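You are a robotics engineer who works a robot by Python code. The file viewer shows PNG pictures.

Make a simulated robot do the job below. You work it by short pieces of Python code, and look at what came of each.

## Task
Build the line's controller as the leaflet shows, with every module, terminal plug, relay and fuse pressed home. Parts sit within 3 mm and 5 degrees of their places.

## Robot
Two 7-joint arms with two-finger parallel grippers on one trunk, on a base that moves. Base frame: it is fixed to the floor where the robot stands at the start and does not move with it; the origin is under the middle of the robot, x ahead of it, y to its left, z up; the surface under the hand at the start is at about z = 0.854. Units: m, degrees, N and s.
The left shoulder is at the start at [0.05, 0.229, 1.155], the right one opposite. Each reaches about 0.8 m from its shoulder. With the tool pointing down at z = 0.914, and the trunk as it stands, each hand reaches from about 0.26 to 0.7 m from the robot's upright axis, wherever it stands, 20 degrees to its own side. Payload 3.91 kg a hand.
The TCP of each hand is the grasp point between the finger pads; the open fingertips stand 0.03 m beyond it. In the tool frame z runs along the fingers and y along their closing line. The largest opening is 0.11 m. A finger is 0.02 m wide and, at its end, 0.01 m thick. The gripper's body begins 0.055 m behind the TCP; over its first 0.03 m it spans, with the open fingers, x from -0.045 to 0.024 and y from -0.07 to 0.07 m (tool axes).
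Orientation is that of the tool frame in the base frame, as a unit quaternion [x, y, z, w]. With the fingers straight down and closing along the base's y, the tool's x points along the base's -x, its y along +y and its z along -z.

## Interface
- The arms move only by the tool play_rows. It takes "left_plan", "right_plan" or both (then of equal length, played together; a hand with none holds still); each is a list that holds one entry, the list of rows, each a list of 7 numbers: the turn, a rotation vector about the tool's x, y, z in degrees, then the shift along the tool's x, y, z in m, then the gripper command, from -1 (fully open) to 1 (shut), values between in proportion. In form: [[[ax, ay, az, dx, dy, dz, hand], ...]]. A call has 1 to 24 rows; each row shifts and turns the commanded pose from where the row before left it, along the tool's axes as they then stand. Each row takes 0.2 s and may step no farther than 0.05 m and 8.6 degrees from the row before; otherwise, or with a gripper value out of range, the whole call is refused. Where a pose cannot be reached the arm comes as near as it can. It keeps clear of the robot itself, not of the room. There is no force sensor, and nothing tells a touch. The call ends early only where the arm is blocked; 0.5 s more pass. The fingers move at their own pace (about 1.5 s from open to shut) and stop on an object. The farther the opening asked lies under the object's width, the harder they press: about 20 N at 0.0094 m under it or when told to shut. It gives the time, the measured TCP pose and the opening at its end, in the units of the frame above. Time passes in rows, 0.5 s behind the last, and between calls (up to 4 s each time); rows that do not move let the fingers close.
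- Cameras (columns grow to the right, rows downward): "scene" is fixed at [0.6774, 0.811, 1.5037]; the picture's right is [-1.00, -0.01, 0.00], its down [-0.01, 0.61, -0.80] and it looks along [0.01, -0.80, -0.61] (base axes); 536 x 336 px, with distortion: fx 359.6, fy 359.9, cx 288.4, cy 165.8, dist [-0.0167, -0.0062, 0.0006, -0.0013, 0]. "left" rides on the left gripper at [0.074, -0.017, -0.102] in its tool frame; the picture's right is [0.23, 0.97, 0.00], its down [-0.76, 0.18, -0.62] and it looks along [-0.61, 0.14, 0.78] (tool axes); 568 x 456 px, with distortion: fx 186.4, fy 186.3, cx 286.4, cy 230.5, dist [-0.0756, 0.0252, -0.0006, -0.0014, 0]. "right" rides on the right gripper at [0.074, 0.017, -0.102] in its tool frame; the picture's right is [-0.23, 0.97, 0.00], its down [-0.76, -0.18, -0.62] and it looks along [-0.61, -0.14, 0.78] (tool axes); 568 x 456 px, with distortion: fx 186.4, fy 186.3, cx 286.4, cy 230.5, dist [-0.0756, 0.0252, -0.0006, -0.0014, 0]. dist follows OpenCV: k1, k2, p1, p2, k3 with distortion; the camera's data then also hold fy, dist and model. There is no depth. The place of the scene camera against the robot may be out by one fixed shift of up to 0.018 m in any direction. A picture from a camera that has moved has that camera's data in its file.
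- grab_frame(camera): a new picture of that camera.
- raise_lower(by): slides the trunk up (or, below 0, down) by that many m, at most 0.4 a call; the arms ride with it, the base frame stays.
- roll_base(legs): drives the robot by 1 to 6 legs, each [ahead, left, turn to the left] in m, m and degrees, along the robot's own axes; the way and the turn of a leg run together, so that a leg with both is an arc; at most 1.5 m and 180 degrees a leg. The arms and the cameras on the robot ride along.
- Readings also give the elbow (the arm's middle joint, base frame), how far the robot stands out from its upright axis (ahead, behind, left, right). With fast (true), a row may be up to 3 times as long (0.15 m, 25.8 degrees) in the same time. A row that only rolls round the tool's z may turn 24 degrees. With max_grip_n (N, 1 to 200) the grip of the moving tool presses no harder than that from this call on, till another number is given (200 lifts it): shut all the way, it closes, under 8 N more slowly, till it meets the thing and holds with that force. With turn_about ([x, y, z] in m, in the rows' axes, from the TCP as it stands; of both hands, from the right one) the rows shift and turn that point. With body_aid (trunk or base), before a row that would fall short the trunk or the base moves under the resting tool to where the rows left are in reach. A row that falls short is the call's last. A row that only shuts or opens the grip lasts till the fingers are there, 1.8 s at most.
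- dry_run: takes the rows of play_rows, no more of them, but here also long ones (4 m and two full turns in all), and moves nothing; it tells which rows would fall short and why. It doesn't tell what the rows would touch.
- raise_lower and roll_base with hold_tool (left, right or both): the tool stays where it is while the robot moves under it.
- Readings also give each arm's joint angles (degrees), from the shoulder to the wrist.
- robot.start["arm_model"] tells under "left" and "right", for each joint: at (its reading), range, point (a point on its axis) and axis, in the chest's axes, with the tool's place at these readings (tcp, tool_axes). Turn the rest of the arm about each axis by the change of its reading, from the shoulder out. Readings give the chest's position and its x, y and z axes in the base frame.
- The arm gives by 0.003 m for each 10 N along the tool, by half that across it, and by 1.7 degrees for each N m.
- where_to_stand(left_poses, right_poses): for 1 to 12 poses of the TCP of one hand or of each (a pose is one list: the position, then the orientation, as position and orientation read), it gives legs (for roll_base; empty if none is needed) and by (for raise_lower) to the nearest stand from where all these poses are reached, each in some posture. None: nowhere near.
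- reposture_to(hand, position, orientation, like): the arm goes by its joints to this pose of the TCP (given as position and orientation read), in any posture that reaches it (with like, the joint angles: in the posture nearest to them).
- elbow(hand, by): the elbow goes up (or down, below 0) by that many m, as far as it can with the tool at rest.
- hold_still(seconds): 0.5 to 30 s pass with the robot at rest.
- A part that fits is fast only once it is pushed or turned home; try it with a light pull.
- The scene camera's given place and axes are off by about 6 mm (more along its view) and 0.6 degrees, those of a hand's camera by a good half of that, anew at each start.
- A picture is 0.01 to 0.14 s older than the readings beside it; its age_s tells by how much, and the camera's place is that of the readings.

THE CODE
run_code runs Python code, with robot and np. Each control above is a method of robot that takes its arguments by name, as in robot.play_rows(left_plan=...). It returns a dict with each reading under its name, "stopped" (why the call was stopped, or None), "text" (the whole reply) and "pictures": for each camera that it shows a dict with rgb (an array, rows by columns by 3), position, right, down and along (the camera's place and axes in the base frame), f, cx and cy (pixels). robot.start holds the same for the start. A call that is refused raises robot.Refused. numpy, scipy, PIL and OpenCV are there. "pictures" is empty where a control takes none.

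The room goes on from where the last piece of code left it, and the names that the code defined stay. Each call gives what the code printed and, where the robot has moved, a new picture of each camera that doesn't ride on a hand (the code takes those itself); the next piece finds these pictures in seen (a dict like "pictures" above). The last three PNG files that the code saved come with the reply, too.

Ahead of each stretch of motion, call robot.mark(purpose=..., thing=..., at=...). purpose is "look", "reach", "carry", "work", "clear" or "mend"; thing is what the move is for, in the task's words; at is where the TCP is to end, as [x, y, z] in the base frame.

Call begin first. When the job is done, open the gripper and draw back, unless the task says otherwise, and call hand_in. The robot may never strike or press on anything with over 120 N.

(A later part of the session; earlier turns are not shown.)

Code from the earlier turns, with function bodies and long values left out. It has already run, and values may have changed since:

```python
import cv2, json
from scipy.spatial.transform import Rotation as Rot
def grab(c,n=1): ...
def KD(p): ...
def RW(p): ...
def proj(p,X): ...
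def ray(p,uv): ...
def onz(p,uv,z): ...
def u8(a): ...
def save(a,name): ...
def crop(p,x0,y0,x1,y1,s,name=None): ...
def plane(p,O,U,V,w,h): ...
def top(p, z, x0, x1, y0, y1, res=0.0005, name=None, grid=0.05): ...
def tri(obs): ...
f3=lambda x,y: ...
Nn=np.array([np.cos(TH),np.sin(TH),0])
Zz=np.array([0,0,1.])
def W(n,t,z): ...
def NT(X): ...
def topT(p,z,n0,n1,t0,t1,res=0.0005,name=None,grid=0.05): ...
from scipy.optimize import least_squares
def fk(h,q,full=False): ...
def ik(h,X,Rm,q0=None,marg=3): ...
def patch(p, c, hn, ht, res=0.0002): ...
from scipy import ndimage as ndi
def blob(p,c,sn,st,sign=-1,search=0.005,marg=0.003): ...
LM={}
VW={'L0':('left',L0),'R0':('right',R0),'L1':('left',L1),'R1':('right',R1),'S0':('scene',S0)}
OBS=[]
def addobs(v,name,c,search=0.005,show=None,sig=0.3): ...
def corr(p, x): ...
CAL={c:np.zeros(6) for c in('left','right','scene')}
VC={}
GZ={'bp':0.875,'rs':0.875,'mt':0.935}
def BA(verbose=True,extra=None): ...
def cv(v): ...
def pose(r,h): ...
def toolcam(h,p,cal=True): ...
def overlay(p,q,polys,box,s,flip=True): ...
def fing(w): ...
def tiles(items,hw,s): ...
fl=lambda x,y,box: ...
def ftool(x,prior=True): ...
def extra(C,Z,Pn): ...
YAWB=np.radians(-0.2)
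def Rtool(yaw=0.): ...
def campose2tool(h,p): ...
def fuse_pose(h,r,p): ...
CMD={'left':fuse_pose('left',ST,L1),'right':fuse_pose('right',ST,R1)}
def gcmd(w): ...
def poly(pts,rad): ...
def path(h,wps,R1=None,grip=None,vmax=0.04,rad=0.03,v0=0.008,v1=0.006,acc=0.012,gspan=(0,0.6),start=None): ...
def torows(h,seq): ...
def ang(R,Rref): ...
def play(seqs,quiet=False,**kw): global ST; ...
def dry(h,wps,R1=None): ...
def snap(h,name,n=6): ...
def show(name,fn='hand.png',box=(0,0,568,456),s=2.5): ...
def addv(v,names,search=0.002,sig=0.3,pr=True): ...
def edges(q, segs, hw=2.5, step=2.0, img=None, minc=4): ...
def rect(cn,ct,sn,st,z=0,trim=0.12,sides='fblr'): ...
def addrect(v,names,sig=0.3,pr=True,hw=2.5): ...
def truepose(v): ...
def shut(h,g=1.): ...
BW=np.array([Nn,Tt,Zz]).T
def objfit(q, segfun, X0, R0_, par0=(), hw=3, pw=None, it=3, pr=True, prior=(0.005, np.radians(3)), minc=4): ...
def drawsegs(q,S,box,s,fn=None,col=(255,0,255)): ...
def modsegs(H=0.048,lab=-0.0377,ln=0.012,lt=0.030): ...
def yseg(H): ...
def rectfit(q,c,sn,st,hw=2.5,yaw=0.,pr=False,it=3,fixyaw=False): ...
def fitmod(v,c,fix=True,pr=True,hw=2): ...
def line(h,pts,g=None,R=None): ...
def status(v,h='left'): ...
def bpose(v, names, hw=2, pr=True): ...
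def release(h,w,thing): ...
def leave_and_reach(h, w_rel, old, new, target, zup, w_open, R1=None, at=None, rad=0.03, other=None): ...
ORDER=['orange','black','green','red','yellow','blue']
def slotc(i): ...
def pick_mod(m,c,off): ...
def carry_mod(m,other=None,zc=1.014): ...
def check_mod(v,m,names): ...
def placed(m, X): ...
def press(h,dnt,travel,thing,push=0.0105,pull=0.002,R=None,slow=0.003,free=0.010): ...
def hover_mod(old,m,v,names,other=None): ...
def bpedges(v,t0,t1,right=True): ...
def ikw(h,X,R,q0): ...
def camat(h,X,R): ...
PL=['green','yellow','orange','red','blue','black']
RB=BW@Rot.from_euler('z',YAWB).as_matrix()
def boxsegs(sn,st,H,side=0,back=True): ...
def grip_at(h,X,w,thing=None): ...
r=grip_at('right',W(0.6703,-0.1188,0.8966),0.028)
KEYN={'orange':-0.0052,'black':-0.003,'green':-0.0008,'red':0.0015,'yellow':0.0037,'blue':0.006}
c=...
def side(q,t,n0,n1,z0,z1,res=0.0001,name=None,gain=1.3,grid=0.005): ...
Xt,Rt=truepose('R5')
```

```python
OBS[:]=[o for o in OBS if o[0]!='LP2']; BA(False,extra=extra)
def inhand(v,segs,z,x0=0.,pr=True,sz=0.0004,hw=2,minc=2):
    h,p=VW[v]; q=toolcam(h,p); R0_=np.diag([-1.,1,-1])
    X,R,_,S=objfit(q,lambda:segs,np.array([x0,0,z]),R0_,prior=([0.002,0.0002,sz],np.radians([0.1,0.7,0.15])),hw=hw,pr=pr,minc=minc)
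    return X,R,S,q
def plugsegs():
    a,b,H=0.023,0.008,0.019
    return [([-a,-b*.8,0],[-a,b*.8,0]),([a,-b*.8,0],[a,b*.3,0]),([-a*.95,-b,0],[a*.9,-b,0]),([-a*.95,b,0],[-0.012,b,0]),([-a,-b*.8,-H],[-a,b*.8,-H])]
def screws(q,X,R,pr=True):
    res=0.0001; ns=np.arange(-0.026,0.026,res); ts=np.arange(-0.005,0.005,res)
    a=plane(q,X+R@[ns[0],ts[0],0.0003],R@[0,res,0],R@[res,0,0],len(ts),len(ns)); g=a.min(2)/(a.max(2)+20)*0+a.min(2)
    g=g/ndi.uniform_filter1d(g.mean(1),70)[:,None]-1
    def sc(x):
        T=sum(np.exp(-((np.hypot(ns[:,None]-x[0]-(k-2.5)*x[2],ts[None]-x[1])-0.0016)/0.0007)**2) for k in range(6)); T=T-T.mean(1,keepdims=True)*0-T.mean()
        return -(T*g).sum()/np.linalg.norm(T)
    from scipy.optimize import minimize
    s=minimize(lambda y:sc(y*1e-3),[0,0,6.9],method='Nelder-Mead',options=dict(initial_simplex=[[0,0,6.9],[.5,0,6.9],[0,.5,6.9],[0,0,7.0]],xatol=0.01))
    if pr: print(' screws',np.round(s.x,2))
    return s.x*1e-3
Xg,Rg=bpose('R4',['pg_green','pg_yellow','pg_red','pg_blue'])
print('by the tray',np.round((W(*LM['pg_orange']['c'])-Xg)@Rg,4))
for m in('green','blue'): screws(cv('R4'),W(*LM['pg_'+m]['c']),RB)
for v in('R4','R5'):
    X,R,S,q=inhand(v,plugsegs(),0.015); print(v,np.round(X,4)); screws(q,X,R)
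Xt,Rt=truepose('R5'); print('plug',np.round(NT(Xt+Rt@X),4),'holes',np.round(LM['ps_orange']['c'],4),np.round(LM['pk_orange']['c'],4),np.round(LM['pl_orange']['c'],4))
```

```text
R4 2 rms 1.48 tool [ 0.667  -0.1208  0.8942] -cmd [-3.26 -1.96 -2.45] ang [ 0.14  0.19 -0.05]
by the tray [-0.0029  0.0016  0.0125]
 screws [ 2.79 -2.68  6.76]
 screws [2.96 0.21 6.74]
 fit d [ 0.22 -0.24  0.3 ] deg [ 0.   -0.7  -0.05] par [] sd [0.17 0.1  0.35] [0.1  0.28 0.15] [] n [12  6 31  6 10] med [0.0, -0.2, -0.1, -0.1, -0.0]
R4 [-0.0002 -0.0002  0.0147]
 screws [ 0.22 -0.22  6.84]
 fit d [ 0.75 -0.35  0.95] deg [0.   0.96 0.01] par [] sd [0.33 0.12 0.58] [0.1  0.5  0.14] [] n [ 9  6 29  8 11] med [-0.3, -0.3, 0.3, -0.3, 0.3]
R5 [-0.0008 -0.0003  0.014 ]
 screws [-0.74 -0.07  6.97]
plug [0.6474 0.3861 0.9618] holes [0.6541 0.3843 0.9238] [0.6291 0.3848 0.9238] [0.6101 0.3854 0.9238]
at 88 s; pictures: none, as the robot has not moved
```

```python
OBS[:]=[o for o in OBS if o[0]!='R4']
def bpose(v,names,hw=3,pr=True,keep=False):
    c,p=VW[v]; VC[v]=np.zeros(6); Xs=None
    for rep in range(3):
        q=cv(v); ob=[]
        for k in names:
            l=LM[k]; uv=proj(q,W(*l['c']))
            if not(6<uv[0]<562 and 6<uv[1]<450): continue
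            if l['s'][0]<0.006 and l['s'][1]<0.006 or (rep==0 and l['sg']<0):
                b=blob(q,l['c'],*l['s'],sign=l['sg'],search=0.003 if rep==0 else 0.001,marg=l.get('marg',0.003))
                if b is not None: ob.append((k,b['uv']))
            else:
                x=rectfit(q,l['c'],*l['s'],hw=hw if rep==0 else 1.5,fixyaw=True,yaw=YAWB)
                if x is not None: ob.append((k,proj(q,W(x[0],x[1],l['c'][2]))))
        if not ob: print('no landmarks'); return truepose(v)
        Xs=np.array([W(*LM[k]['c']) for k,u in ob]); U=np.array([u for k,u in ob])
        s=least_squares(lambda x:np.r_[((proj(corr(corr(p,x),CAL[c]),Xs)-U)/0.25).ravel(),x/np.r_[[np.radians(0.1)]*3,[0.0007]*3]],VC[v],loss='soft_l1',x_scale=1e-3); VC[v]=s.x
    if keep: OBS[:]=[o for o in OBS if o[0]!=v]+[(v,k,u,0.3) for k,u in ob]
    X,R=truepose(v); e=s.fun[:-6].reshape(-1,2)*0.25
    if pr: print(v,len(ob),'rms',round(float(np.sqrt(np.mean(e**2))),2),[k for (k,u),ee in zip(ob,e) if np.linalg.norm(ee)>0.7],'tool',np.round(NT(X),4),'-cmd',np.round(NT(X-p['cmd'][0])*1e3,2),'ang',np.round(NT(ang(R,Rtool())),2))
    return X,R
Xg,Rg=bpose('R4',['pg_green','pg_yellow','pg_red','pg_blue']); print('by the tray',np.round((W(*LM['pg_orange']['c'])-Xg)@Rg,4))
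P1=['pl_orange','pb_orange','pl_black','pk_black','ps_black','pb_black','pl_green','pk_green','ps_green','pb_green','ra1','ra2','ra3']
Xt,Rt=bpose('R5',P1+['pk_orange'])
press('right',[-0.001,-0.0011],0.0176,'orange terminal plug',push=0.009)
snap('right','R6',8); status('R6','right'); Xt,Rt=bpose('R6',P1); show('R6',box=(150,100,450,290),s=4)
X,R,S,q=inhand('R6',plugsegs(),0.0147); print(np.round(X,4),'plug',np.round(NT(Xt+Rt@X),4)); screws(q,X,R)
snap('left','LP3',10); VC['LP3']=VC['LP2']; side(cv('LP3'),0.3851,0.60,0.69,0.912,0.968,0.00008,'t1.png');
```

```text
R4 4 rms 0.23 [] tool [ 0.6697 -0.1191  0.8961] -cmd [-0.62 -0.32 -0.54] ang [ 0.13  0.18 -0.06]
by the tray [-0.0003 -0.      0.0144]
R5 14 rms 0.22 [] tool [0.6469 0.3864 0.9758] -cmd [1.   1.22 0.78] ang [-0.    0.09 -0.07]
right 12 rows t 90.5 cmd [0.6449 0.384  0.9594] err mm [ 1.4  1.2 -1.6] ang [ 0.36 -0.04 -0.05] w 0.0148 chest z 1.1569 stop None
R6 cam err [ 1.   1.4 -1.7] tcp err [ 1.4  1.2 -1.6] ang [ 0.29  0.05 -0.14]
R6 13 rms 0.32 ['pl_orange', 'pl_green'] tool [0.6463 0.3848 0.9574] -cmd [ 1.44  0.77 -2.  ] ang [ 0.19 -0.02 -0.15]
 fit d [-0.11 -0.22  0.65] deg [-0.   -0.9   0.02] par [] sd [0.27 0.11 0.5 ] [0.1  0.44 0.14] [] n [12  6 31  6  9] med [0.0, -0.2, 0.1, -0.1, 0.2]
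[ 0.0001 -0.0002  0.014 ] plug [0.6462 0.3846 0.9434]
 screws [ 0.14 -0.18  6.81]
at 91 s; pictures: scene, hand.png, t1.png
```

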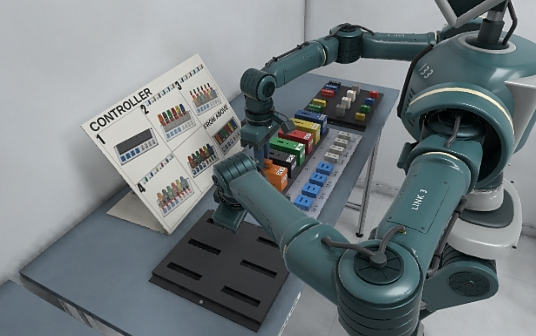

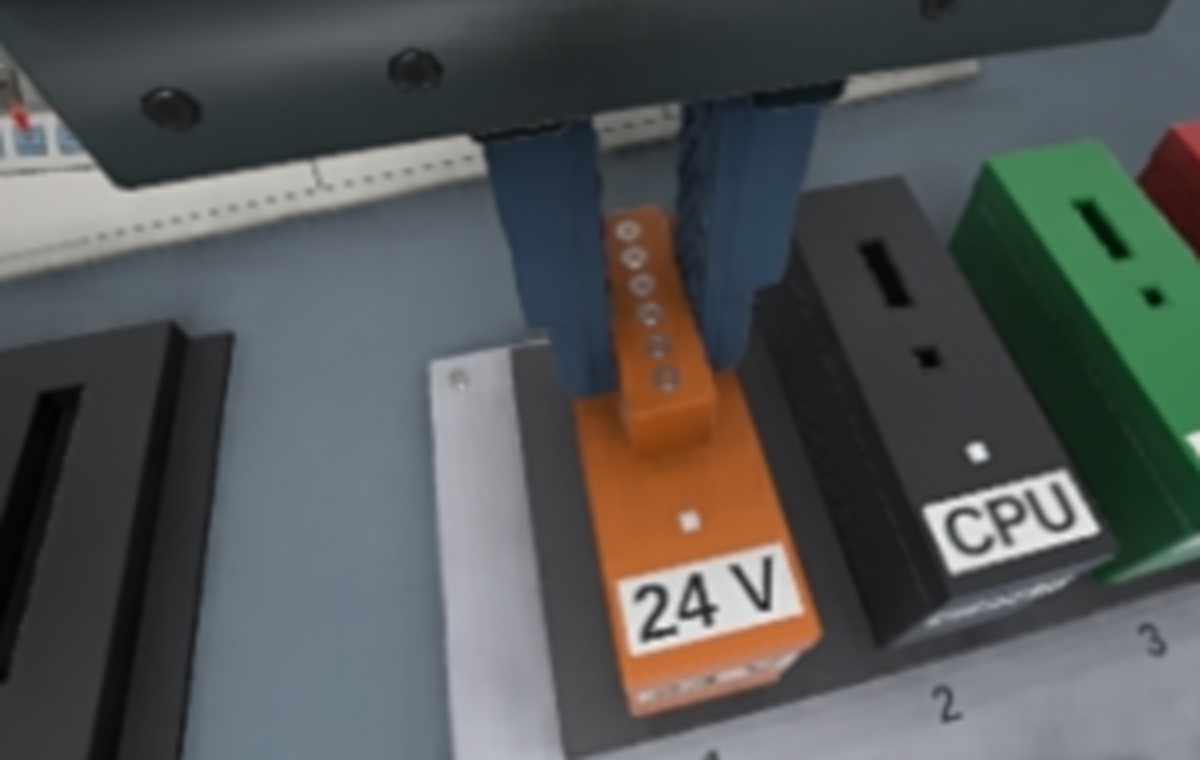

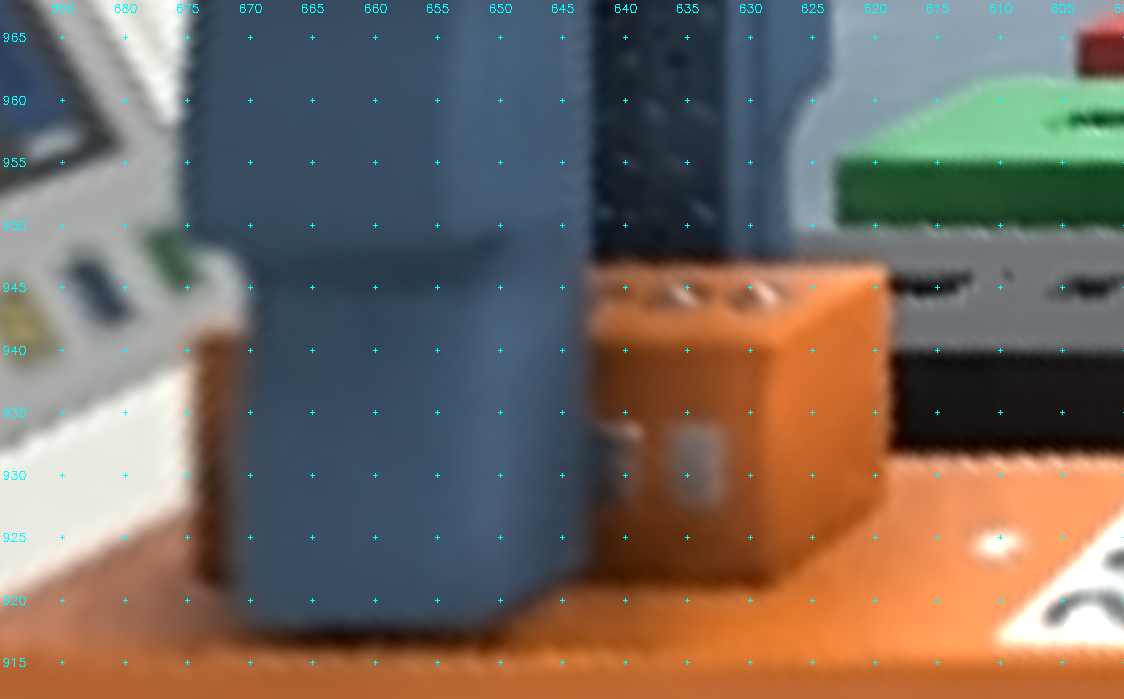

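```python
def fetch(h,w_rel,old,new,X,zup,w_open,w_near):
    X0=CMD[h][0]; robot.mark(purpose='clear',thing=old,at=list(X0))
    play({h:[(X0,CMD[h][1],gcmd(w_rel))]},quiet=True)
    robot.mark(purpose='reach',thing=new,at=list(W(*X)))
    n0,t0,_=NT(X0); seq=path(h,[W(n0,t0,zup),W(X[0],X[1],zup),W(*X)],None,gcmd(w_open),rad=0.03,gspan=(0.2,0.6),v0=0.01,v1=0.005,vmax=0.045)
    seq.append((seq[-1][0],seq[-1][1],1.)); return play({h:seq})
def carry(h,thing,X,zup,zend,rad=0.035):
    n0,t0,_=NT(CMD[h][0]); robot.mark(purpose='carry',thing=thing,at=list(W(X[0],X[1],zend)))
    return play({h:path(h,[W(n0,t0,zup),W(X[0],X[1],zup),W(*X)],rad=rad,v0=0.006,vmax=0.045)})
LEFT=list(PL); LEFT.remove('orange'); INH={}
def plug_names(i):
    ms=[ORDER[j] for j in range(6) if i-2<=j<=i+1]; out=[]
    for m in ms:
        j=ORDER.index(m)
        if j>=i-1: out+=['pb_'+m,'pl_'+m]
        if j>i-1: out+=['pk_'+m,'ps_'+m]
    return out+[f'ra{k}' for k in(1,2,3,4)]
def plug_state(v,m,pr=True):
    i=ORDER.index(m)+1; Xt,Rt=bpose(v,plug_names(i)); X,R,S,q=inhand(v,plugsegs(),INH[m][2],x0=INH[m][0],pr=False,sz=0.0002); sc=screws(q,X,R,False)
    Xs=X+R@[sc[0],0,0]; P_=NT(Xt+Rt@X); tgt=slotc(i)+[0.0118,0,0]
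    print(m,'in hand: edges',np.round(X*1e3,1),'screws x',round(Xs[0]*1e3,1),'pitch',round(sc[2]*1e3,2),'at grip',np.round(INH[m]*1e3,1),'tilt',np.round(ang(R,np.diag([-1.,1,-1])),1))
    xm=(X[0]+Xs[0]+INH[m][0]+0.0002)/3; P_=NT(Xt+Rt@[xm,0,INH[m][2]]); pins=NT(Xt+Rt@[xm,0,INH[m][2]+0.025])
    print('  top',np.round(P_,4),'to go',np.round((tgt-pins)[:2]*1e3,2)); return (tgt-pins)[:2],P_
def plug_fetch(old,m,v):
    c=LM['pg_'+m]['c']; LEFT.remove(m)
    r=fetch('right',0.028,old,m+' terminal plug',[c[0]+0.0006,c[1]+0.0003,0.8968],0.992,0.030,0.028)
    snap('right',v+'g'); show(v+'g','t1.png',box=(150,100,450,290),s=3)
    Xg,Rg=bpose(v+'g',['pg_'+k for k in LEFT]+['rl0','rl1','rl2','rl3']); INH[m]=(W(*c)-Xg)@Rg; print('by the tray',np.round(INH[m],4))
    assert 0.013<r['right_grip_width']<0.018 and abs(INH[m][1])<0.0015
    s=slotc(ORDER.index(m)+1)
    carry('right',m+' terminal plug',[s[0]+0.0118+INH[m][0]-0.0008,s[1]-0.0009,0.973],0.994,0.958)
    snap('right',v+'h',8); show(v+'h',s=2)
    return plug_state(v+'h',m)
d,P_=plug_fetch('orange terminal plug','black','Rk')
```

```text
right 21 rows t 96.1 cmd [ 0.6702 -0.2463  0.8968] err mm [-0.  -0.3  0. ] ang [ 0.14 -0.09 -0.05] w 0.0152 chest z 1.1572 stop None
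Rkg 3 rms 0.38 ['pg_red'] tool [ 0.6666 -0.2473  0.8985] -cmd [-3.53 -1.07  1.71] ang [-0.31  0.04 -1.04]
by the tray [-0.0029  0.0009  0.0169]
right 19 rows t 100.3 cmd [0.6423 0.3262 0.973 ] err mm [ 1.1 -0.5  1.7] ang [ 0.14 -0.09 -0.05] w 0.0151 chest z 1.1551 stop None
Rkh 14 rms 0.22 [] tool [0.6433 0.3271 0.9738] -cmd [1.04 0.96 0.82] ang [ 0.14 -0.14 -0.01]
black in hand: edges [-1.4 -0.6 16.9] screws x -1.0 pitch 7.07 at grip [-2.9  0.9 16.9] tilt [0.  1.6 0. ]
  top [0.6451 0.3272 0.9569] to go [ 0.87 -0.16]
at 100 s; pictures: scene, t1.png, hand.png
```

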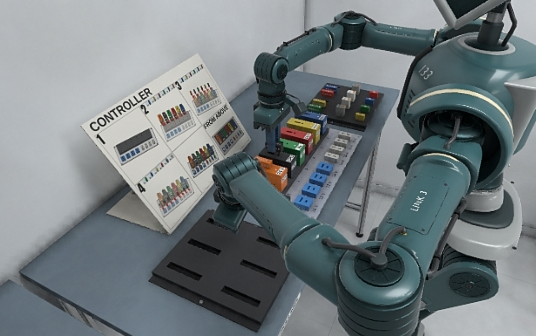

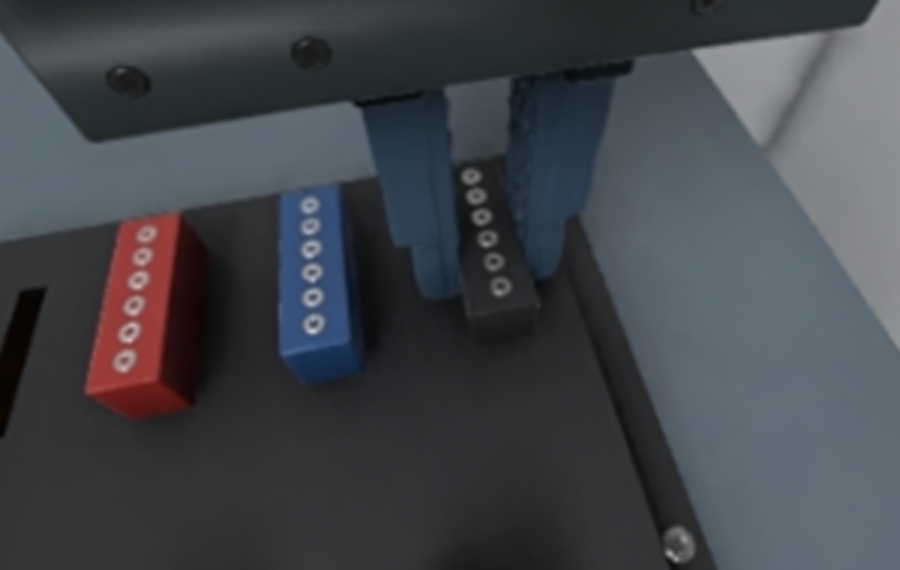

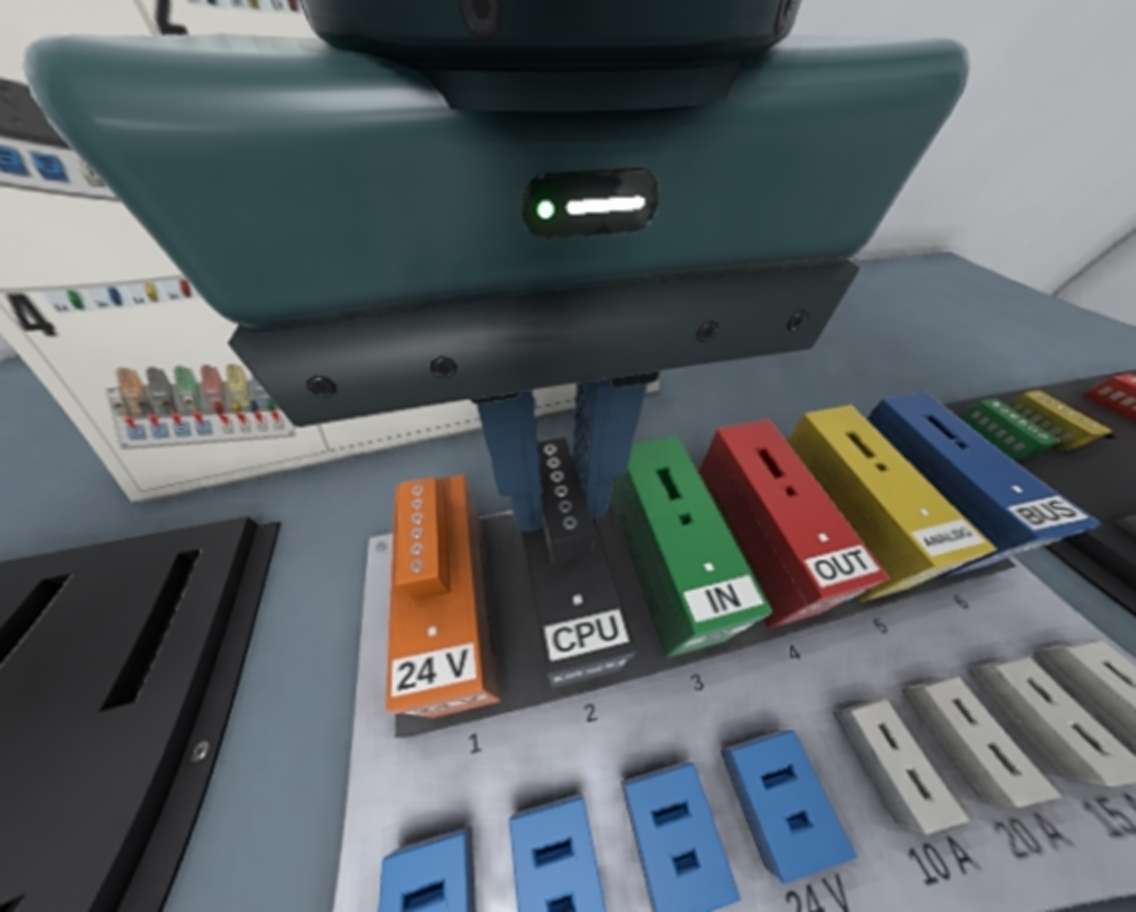

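```python
RT=np.diag([-1.,1,-1])
def scr_inhand(v,z):
    h,p=VW[v]; q=toolcam(h,p); s=screws(q,np.array([0,0,z]),RT,False); return -s[0],s[1],s[2]
for v in('R4','R5','R6','Rkg','Rkh'): print(v,np.round(np.array(scr_inhand(v,0.0146))*1e3,2))
# where the tool stood at the grip, from the neighbours' screws
def tray_pose(v,ms):
    VC[v]=np.zeros(6); q=cv(v); ds=[]
    for m in ms:
        s=screws(q,W(*LM['pg_'+m]['c']),RB,False); ds.append(s)
    print(v,np.round(np.array(ds)*1e3,2).tolist(),'cam-cmd',np.round(NT(truepose(v)[0]-VW[v][1]['cmd'][0])*1e3,2),'tcp-cmd',np.round(NT(VW[v][1]['reading'][0]-VW[v][1]['cmd'][0])*1e3,2))
tray_pose('Rkg',['blue','red']); tray_pose('R4',['blue','red','yellow','green'])
snap('left','LP4',10); VC['LP4']=VC['LP2']; side(cv('LP4'),0.3271,0.60,0.69,0.912,0.968,0.00008,'t1.png');
```

```text
R4 [-0.39 -0.45  6.89]
R5 [-0.38 -0.49  6.93]
R6 [-0.4  -0.49  6.91]
Rkg [ 0.49 -0.31  6.8 ]
Rkh [ 0.44 -0.34  6.82]
Rkg [[-0.21, 0.74, 6.81], [-0.09, 0.34, 6.83]] cam-cmd [-0.44  0.   -0.63] tcp-cmd [-0.01 -0.32  0.  ]
R4 [[1.79, 0.72, 6.88], [1.9, 0.57, 6.9], [1.61, 1.0, 6.88], [1.67, 1.24, 6.9]] cam-cmd [ 0.79  0.52 -0.03] tcp-cmd [ 0.32 -0.28 -1.  ]
at 100 s; pictures: t1.png
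```

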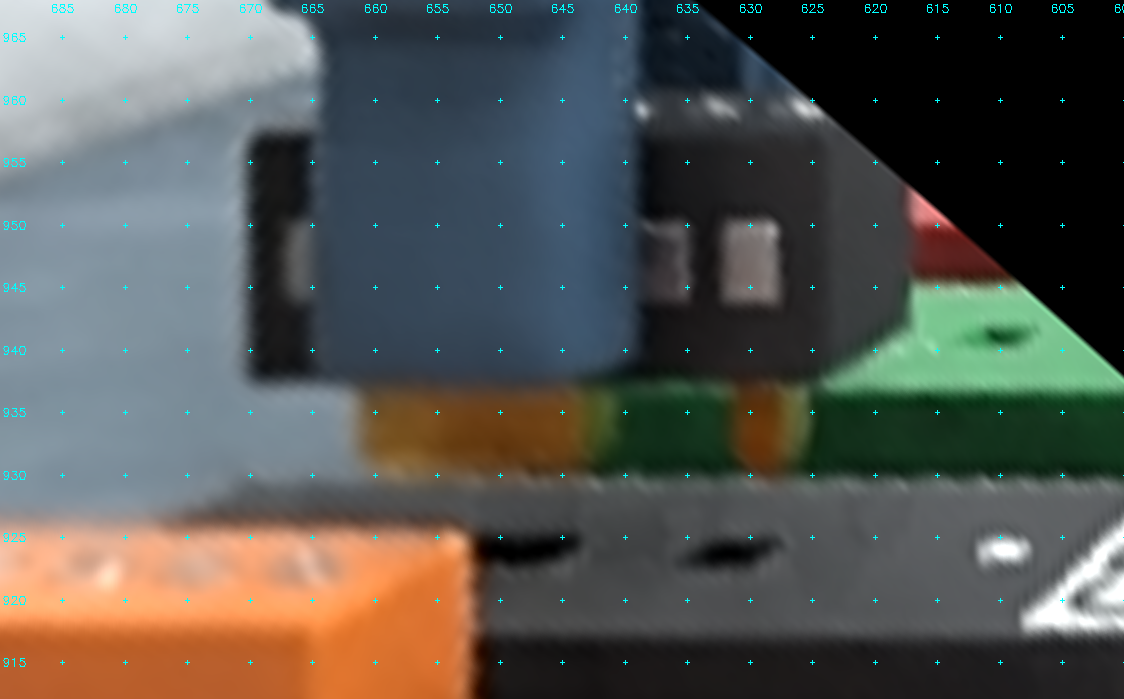

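```python
def plug_state(v,m):
    i=ORDER.index(m)+1; Xt,Rt=bpose(v,plug_names(i)); z=INH[m]; x,y,pt=scr_inhand(v,z)
    P_=NT(Xt+Rt@[x,0,z]); pins=NT(Xt+Rt@[x,0,z+0.025]); tgt=slotc(i)+[0.0122,-0.0001,0]
    print(m,'in hand x',round(x*1e3,2),'y',round(y*1e3,2),'pitch',round(pt*1e3,2),'top',np.round(P_,4),'to go',np.round((tgt-pins)[:2]*1e3,2),'over seat',round((P_[2]-0.9431)*1e3,2)); return (tgt-pins)[:2],P_
INH={'orange':0.0144,'black':0.0151}
plug_state('R6','orange'); plug_state('Rkh','black')
press('right',[0.0031,-0.0002],0.0159,'black terminal plug',push=0.009,pull=0.0015)
snap('right','Rkp',8); status('Rkp','right'); plug_state('Rkp','black'); show('Rkp',box=(150,100,450,290),s=4)
snap('left','LP5',10); VC['LP5']=VC['LP2']; side(cv('LP5'),0.3271,0.60,0.69,0.912,0.968,0.0001,'t1.png');
```

```text
R6 14 rms 0.32 ['pl_orange'] tool [0.6463 0.3848 0.9574] -cmd [ 1.4   0.76 -1.97] ang [ 0.22 -0.04 -0.12]
orange in hand x -0.27 y -0.46 pitch 6.9 top [0.6466 0.3848 0.943 ] to go [0.07 0.07] over seat -0.07
Rkh 14 rms 0.22 [] tool [0.6433 0.3271 0.9738] -cmd [1.04 0.96 0.82] ang [ 0.14 -0.14 -0.01]
black in hand x 0.12 y -0.41 pitch 6.85 top [0.6433 0.3272 0.9587] to go [ 3.1  -0.25] over seat 15.62
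right 12 rows t 102.9 cmd [0.6454 0.326  0.9586] err mm [1.5 1.9 0. ] ang [ 0.14 -0.09 -0.05] w 0.0151 chest z 1.1547 stop None
Rkp cam err [ 1.3  1.2 -0.4] tcp err [1.5 1.9 0. ] ang [ 0.4  -0.07 -0.04]
Rkp 13 rms 0.27 [] tool [0.6467 0.327  0.9581] -cmd [ 1.29  0.98 -0.54] ang [ 0.29 -0.11 -0.14]
black in hand x 0.13 y -0.41 pitch 6.84 top [0.6466 0.327  0.943 ] to go [-0.22 -0.19] over seat -0.14
at 103 s; pictures: scene, hand.png, t1.png
```

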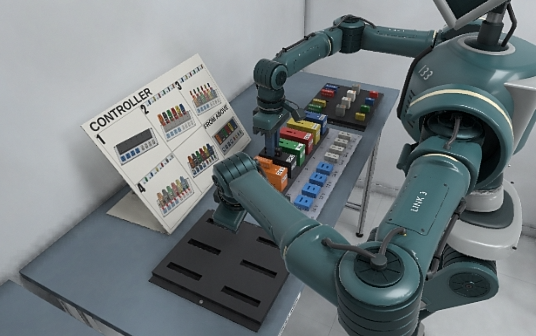

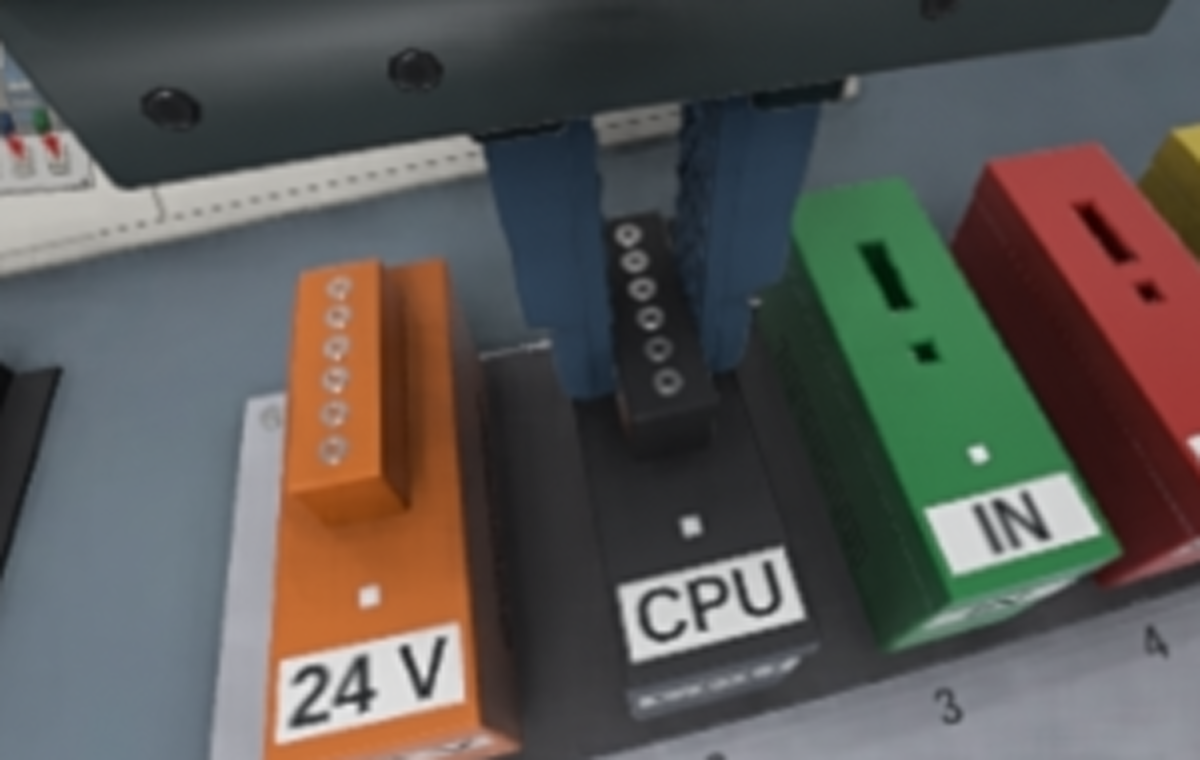

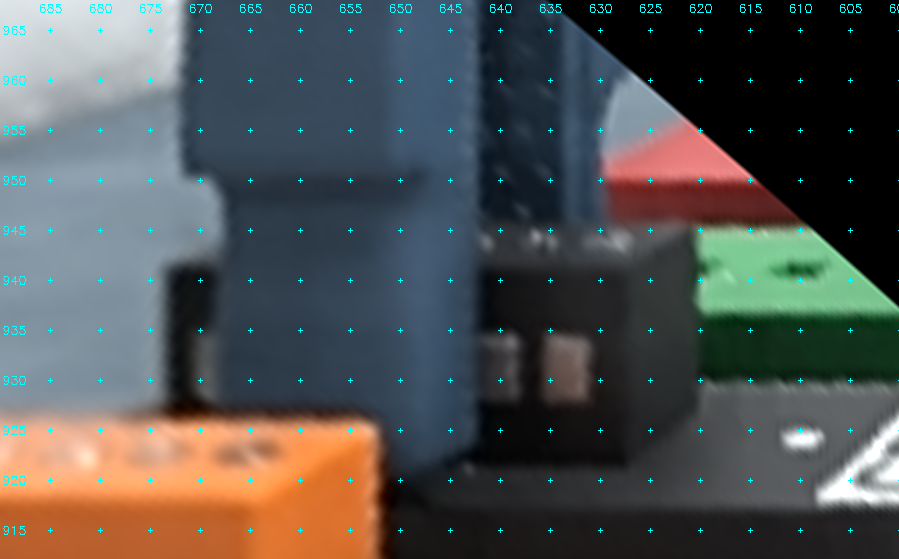

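```python
def kin(v):
    h,p=VW[v]; return NT(0.35*campose2tool(h,p)[0]+0.35*p['reading'][0]+0.3*p['cmd'][0])
def plug_fetch(old,m,v):
    c=LM['pg_'+m]['c']; LEFT.remove(m)
    r=fetch('right',0.028,old,m+' terminal plug',[c[0]+0.0002,c[1]+0.0002,0.8968],0.992,0.030,0.028)
    snap('right',v+'g'); show(v+'g','t1.png',box=(150,100,450,290),s=3)
    INH[m]=kin(v+'g')[2]-0.8816; x,y,pt=scr_inhand(v+'g',INH[m]); print('in hand',round(INH[m],4),np.round(np.array([x,y,pt])*1e3,2))
    assert 0.013<r['right_grip_width']<0.018 and abs(x)<0.003
    s=slotc(ORDER.index(m)+1)
    carry('right',m+' terminal plug',[s[0]+0.0122+x-0.001,s[1]-0.001,0.973],0.994,0.958)
    snap('right',v+'h',8); show(v+'h',s=2)
    return plug_state(v+'h',m)
def plug_press(m,v,d,P_):
    press('right',d,P_[2]-0.9430,m+' terminal plug',push=0.009,pull=0.0018)
    snap('right',v+'p',8); status(v+'p','right'); show(v+'p','t2.png',box=(150,100,450,290),s=3.5); return plug_state(v+'p',m)
d,P_=plug_fetch('black terminal plug','green','Rg')
```

```text
right 15 rows t 107.4 cmd [ 0.6705 -0.0345  0.8968] err mm [2.1 0.8 0.3] ang [-0.   -0.    0.29] w 0.0152 chest z 1.1557 stop None
in hand 0.0153 [ 1.06 -0.45  6.85]
right 13 rows t 110.4 cmd [0.6463 0.2681 0.973 ] err mm [1.4 0.7 1.2] ang [-0.   -0.    0.29] w 0.0151 chest z 1.1561 stop None
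Rgh 12 rms 0.26 [] tool [0.6477 0.2691 0.9738] -cmd [1.45 1.05 0.84] ang [-0.11 -0.14  0.15]
green in hand x 1.02 y -0.45 pitch 6.87 top [0.6467 0.2691 0.9586] to go [-0.6  -0.08] over seat 15.49
at 110 s; pictures: scene, t1.png, hand.png
```

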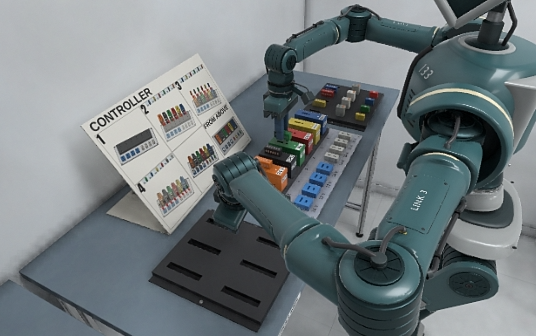

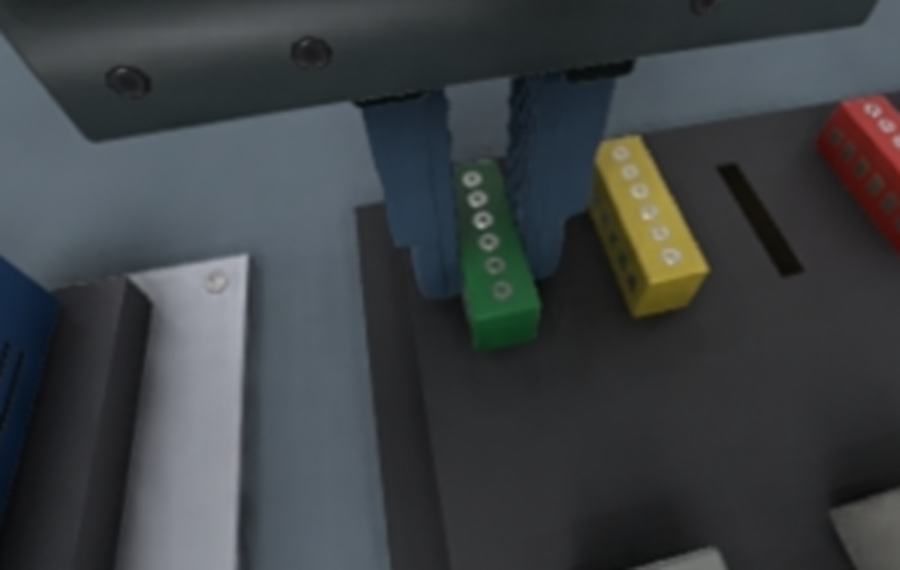

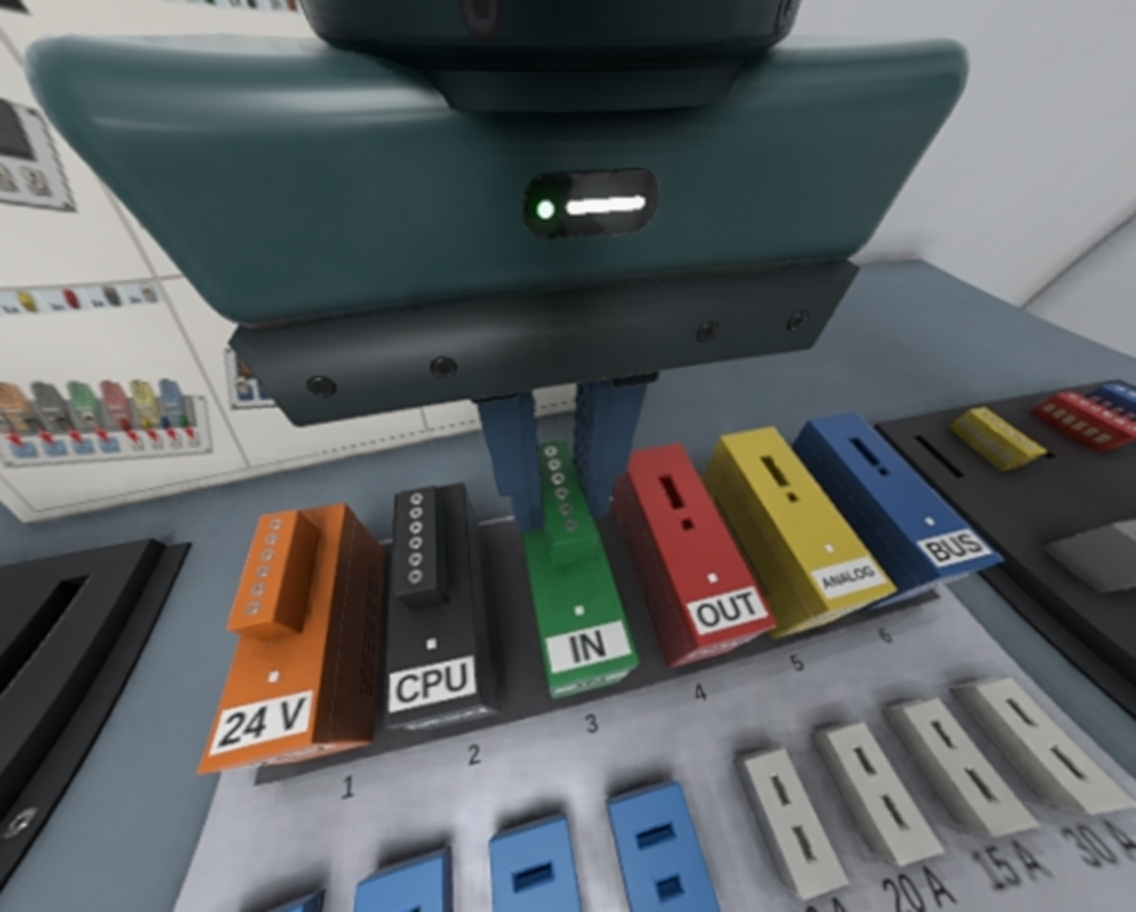

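```python
def held(v,vh,P_,ztop):
    # pull = how far the hand stays below where it would hang free
    pull=(NT(truepose(vh)[0]-VW[vh][1]['cmd'][0])[2]-NT(truepose(v)[0]-VW[v][1]['cmd'][0])[2])*1e3
    print('  pull taken mm',round(pull,2),'over seat mm',round((P_[2]-ztop)*1e3,2)); return pull>1.0 and abs(P_[2]-ztop)<0.0009
d,P_=plug_press('green','Rg',d+[0.0002,0],P_)
assert held('Rgp','Rgh',P_,0.943)
d,P_=plug_fetch('green terminal plug','red','Rr')
```

```text
right 12 rows t 113.0 cmd [0.6459 0.268  0.9592] err mm [ 0.8  0.7 -0.9] ang [ 0.14 -0.09  0.17] w 0.0151 chest z 1.1557 stop None
Rgp cam err [ 1.5  0.4 -0.9] tcp err [ 0.8  0.7 -0.9] ang [ 0.2  -0.11  0.01]
Rgp 12 rms 0.31 ['ps_yellow'] tool [0.6476 0.2692 0.9579] -cmd [ 1.75  1.15 -1.31] ang [ 0.19 -0.21  0.  ]
green in hand x 0.97 y -0.47 pitch 6.86 top [0.6467 0.2692 0.9426] to go [-0.6  -0.31] over seat -0.46
  pull taken mm 2.15 over seat mm -0.36
right 17 rows t 118.0 cmd [ 0.6697 -0.1612  0.8968] err mm [1.2 1.5 0.1] ang [-0.11 -0.02  0.06] w 0.0154 chest z 1.1561 stop None
in hand 0.0152 [ 0.74 -0.38  6.83]
right 15 rows t 121.4 cmd [0.6459 0.2101 0.973 ] err mm [0.6 0.2 2.1] ang [-0.11 -0.02  0.06] w 0.0153 chest z 1.1563 stop None
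Rrh 10 rms 0.26 [] tool [0.6468 0.2112 0.9745] -cmd [0.91 1.06 1.46] ang [-0.17 -0.19  0.02]
red in hand x 0.69 y -0.36 pitch 6.86 top [0.6461 0.2111 0.9593] to go [-0.09 -0.04] over seat 16.19
at 121 s; pictures: scene, t2.png, t1.png, hand.png
```

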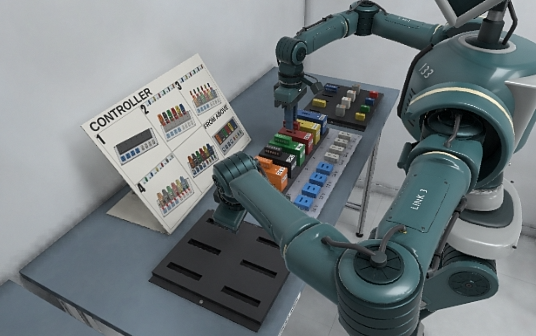

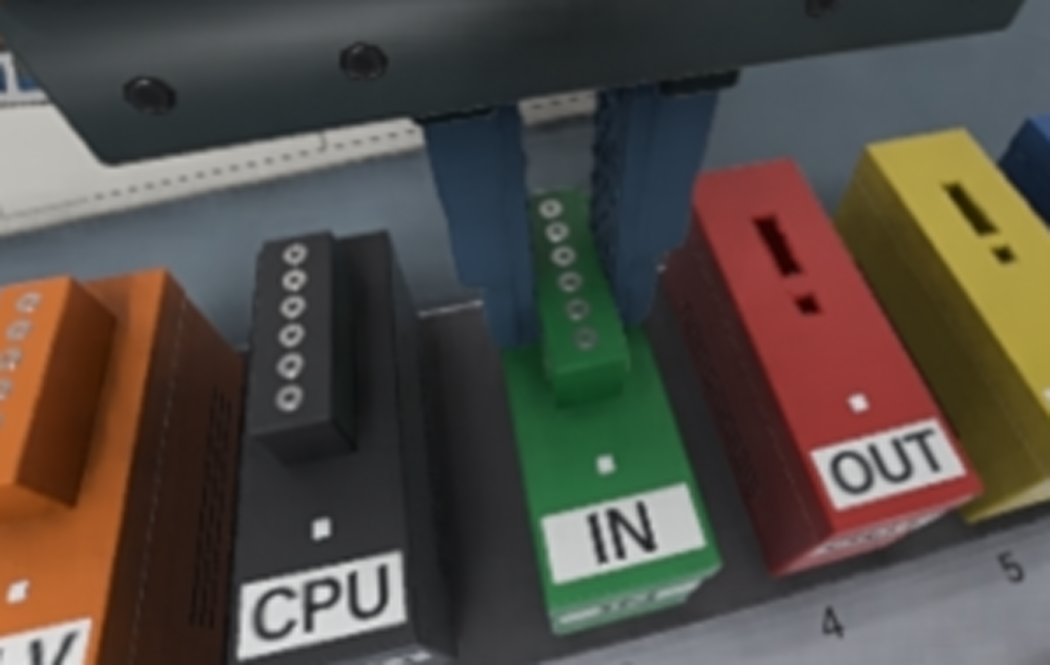

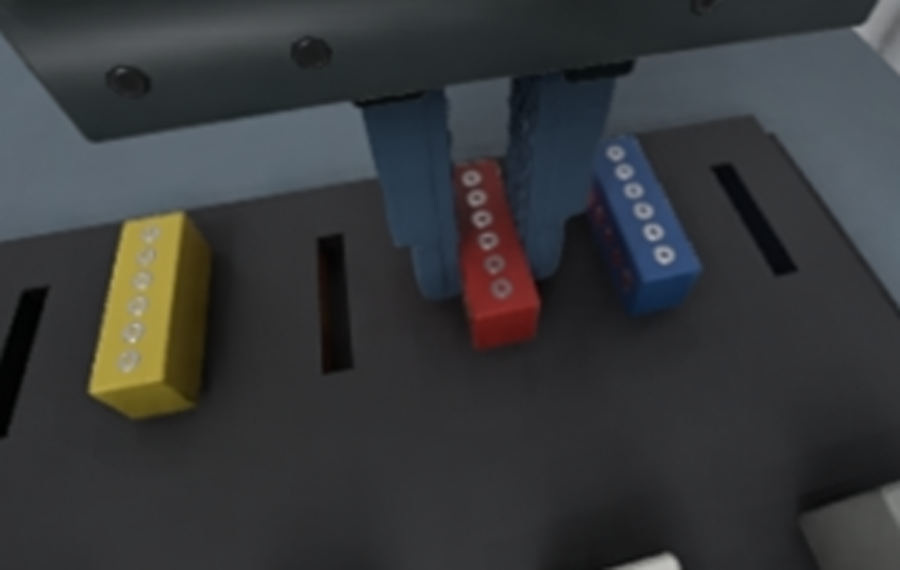

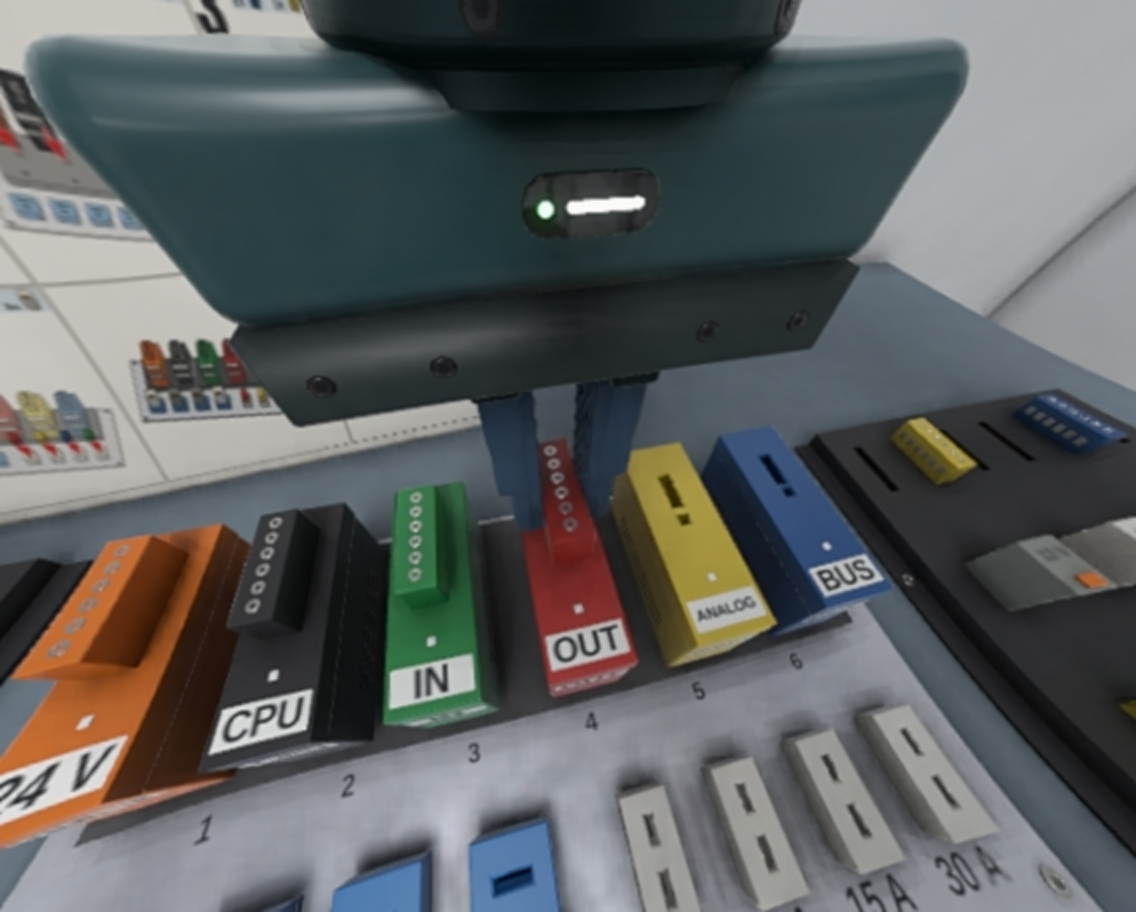

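```python
d,P_=plug_press('red','Rr',d+[0.0002,0],P_)
assert held('Rrp','Rrh',P_,0.943)
d,P_=plug_fetch('red terminal plug','yellow','Ry')
```

```text
right 12 rows t 124.0 cmd [0.646  0.2101 0.9585] err mm [1.8 0.1 1.2] ang [ 0.02 -0.11  0.06] w 0.0153 chest z 1.156 stop None
Rrp cam err [ 0.7  1.1 -0.4] tcp err [1.8 0.1 1.2] ang [ 0.06 -0.14  0.01]
Rrp 10 rms 0.27 ['pl_yellow'] tool [0.6469 0.2115 0.959 ] -cmd [0.97 1.4  0.46] ang [-0.03 -0.37 -0.02]
red in hand x 0.68 y -0.34 pitch 6.84 top [0.6463 0.2115 0.9438] to go [-0.4  -0.43] over seat 0.7
  pull taken mm 1.0 over seat mm 0.8
right 14 rows t 128.3 cmd [ 0.6703 -0.0768  0.8968] err mm [ 1.3 -0.8  0.8] ang [-0.14  0.09  0.17] w 0.0151 chest z 1.1574 stop None
in hand 0.0159 [ 1.03 -0.47  6.98]
right 11 rows t 130.9 cmd [0.6459 0.1521 0.973 ] err mm [2.2 0.2 1.1] ang [-0.14  0.09  0.17] w 0.015 chest z 1.1576 stop None
Ryh 5 rms 0.21 [] tool [0.647  0.1531 0.9741] -cmd [1.13 1.07 1.12] ang [-0.17  0.01  0.15]
yellow in hand x 0.85 y -0.47 pitch 6.92 top [0.6461 0.1531 0.9582] to go [-0.3  -0.04] over seat 15.08
at 131 s; pictures: scene, t2.png, t1.png, hand.png
```

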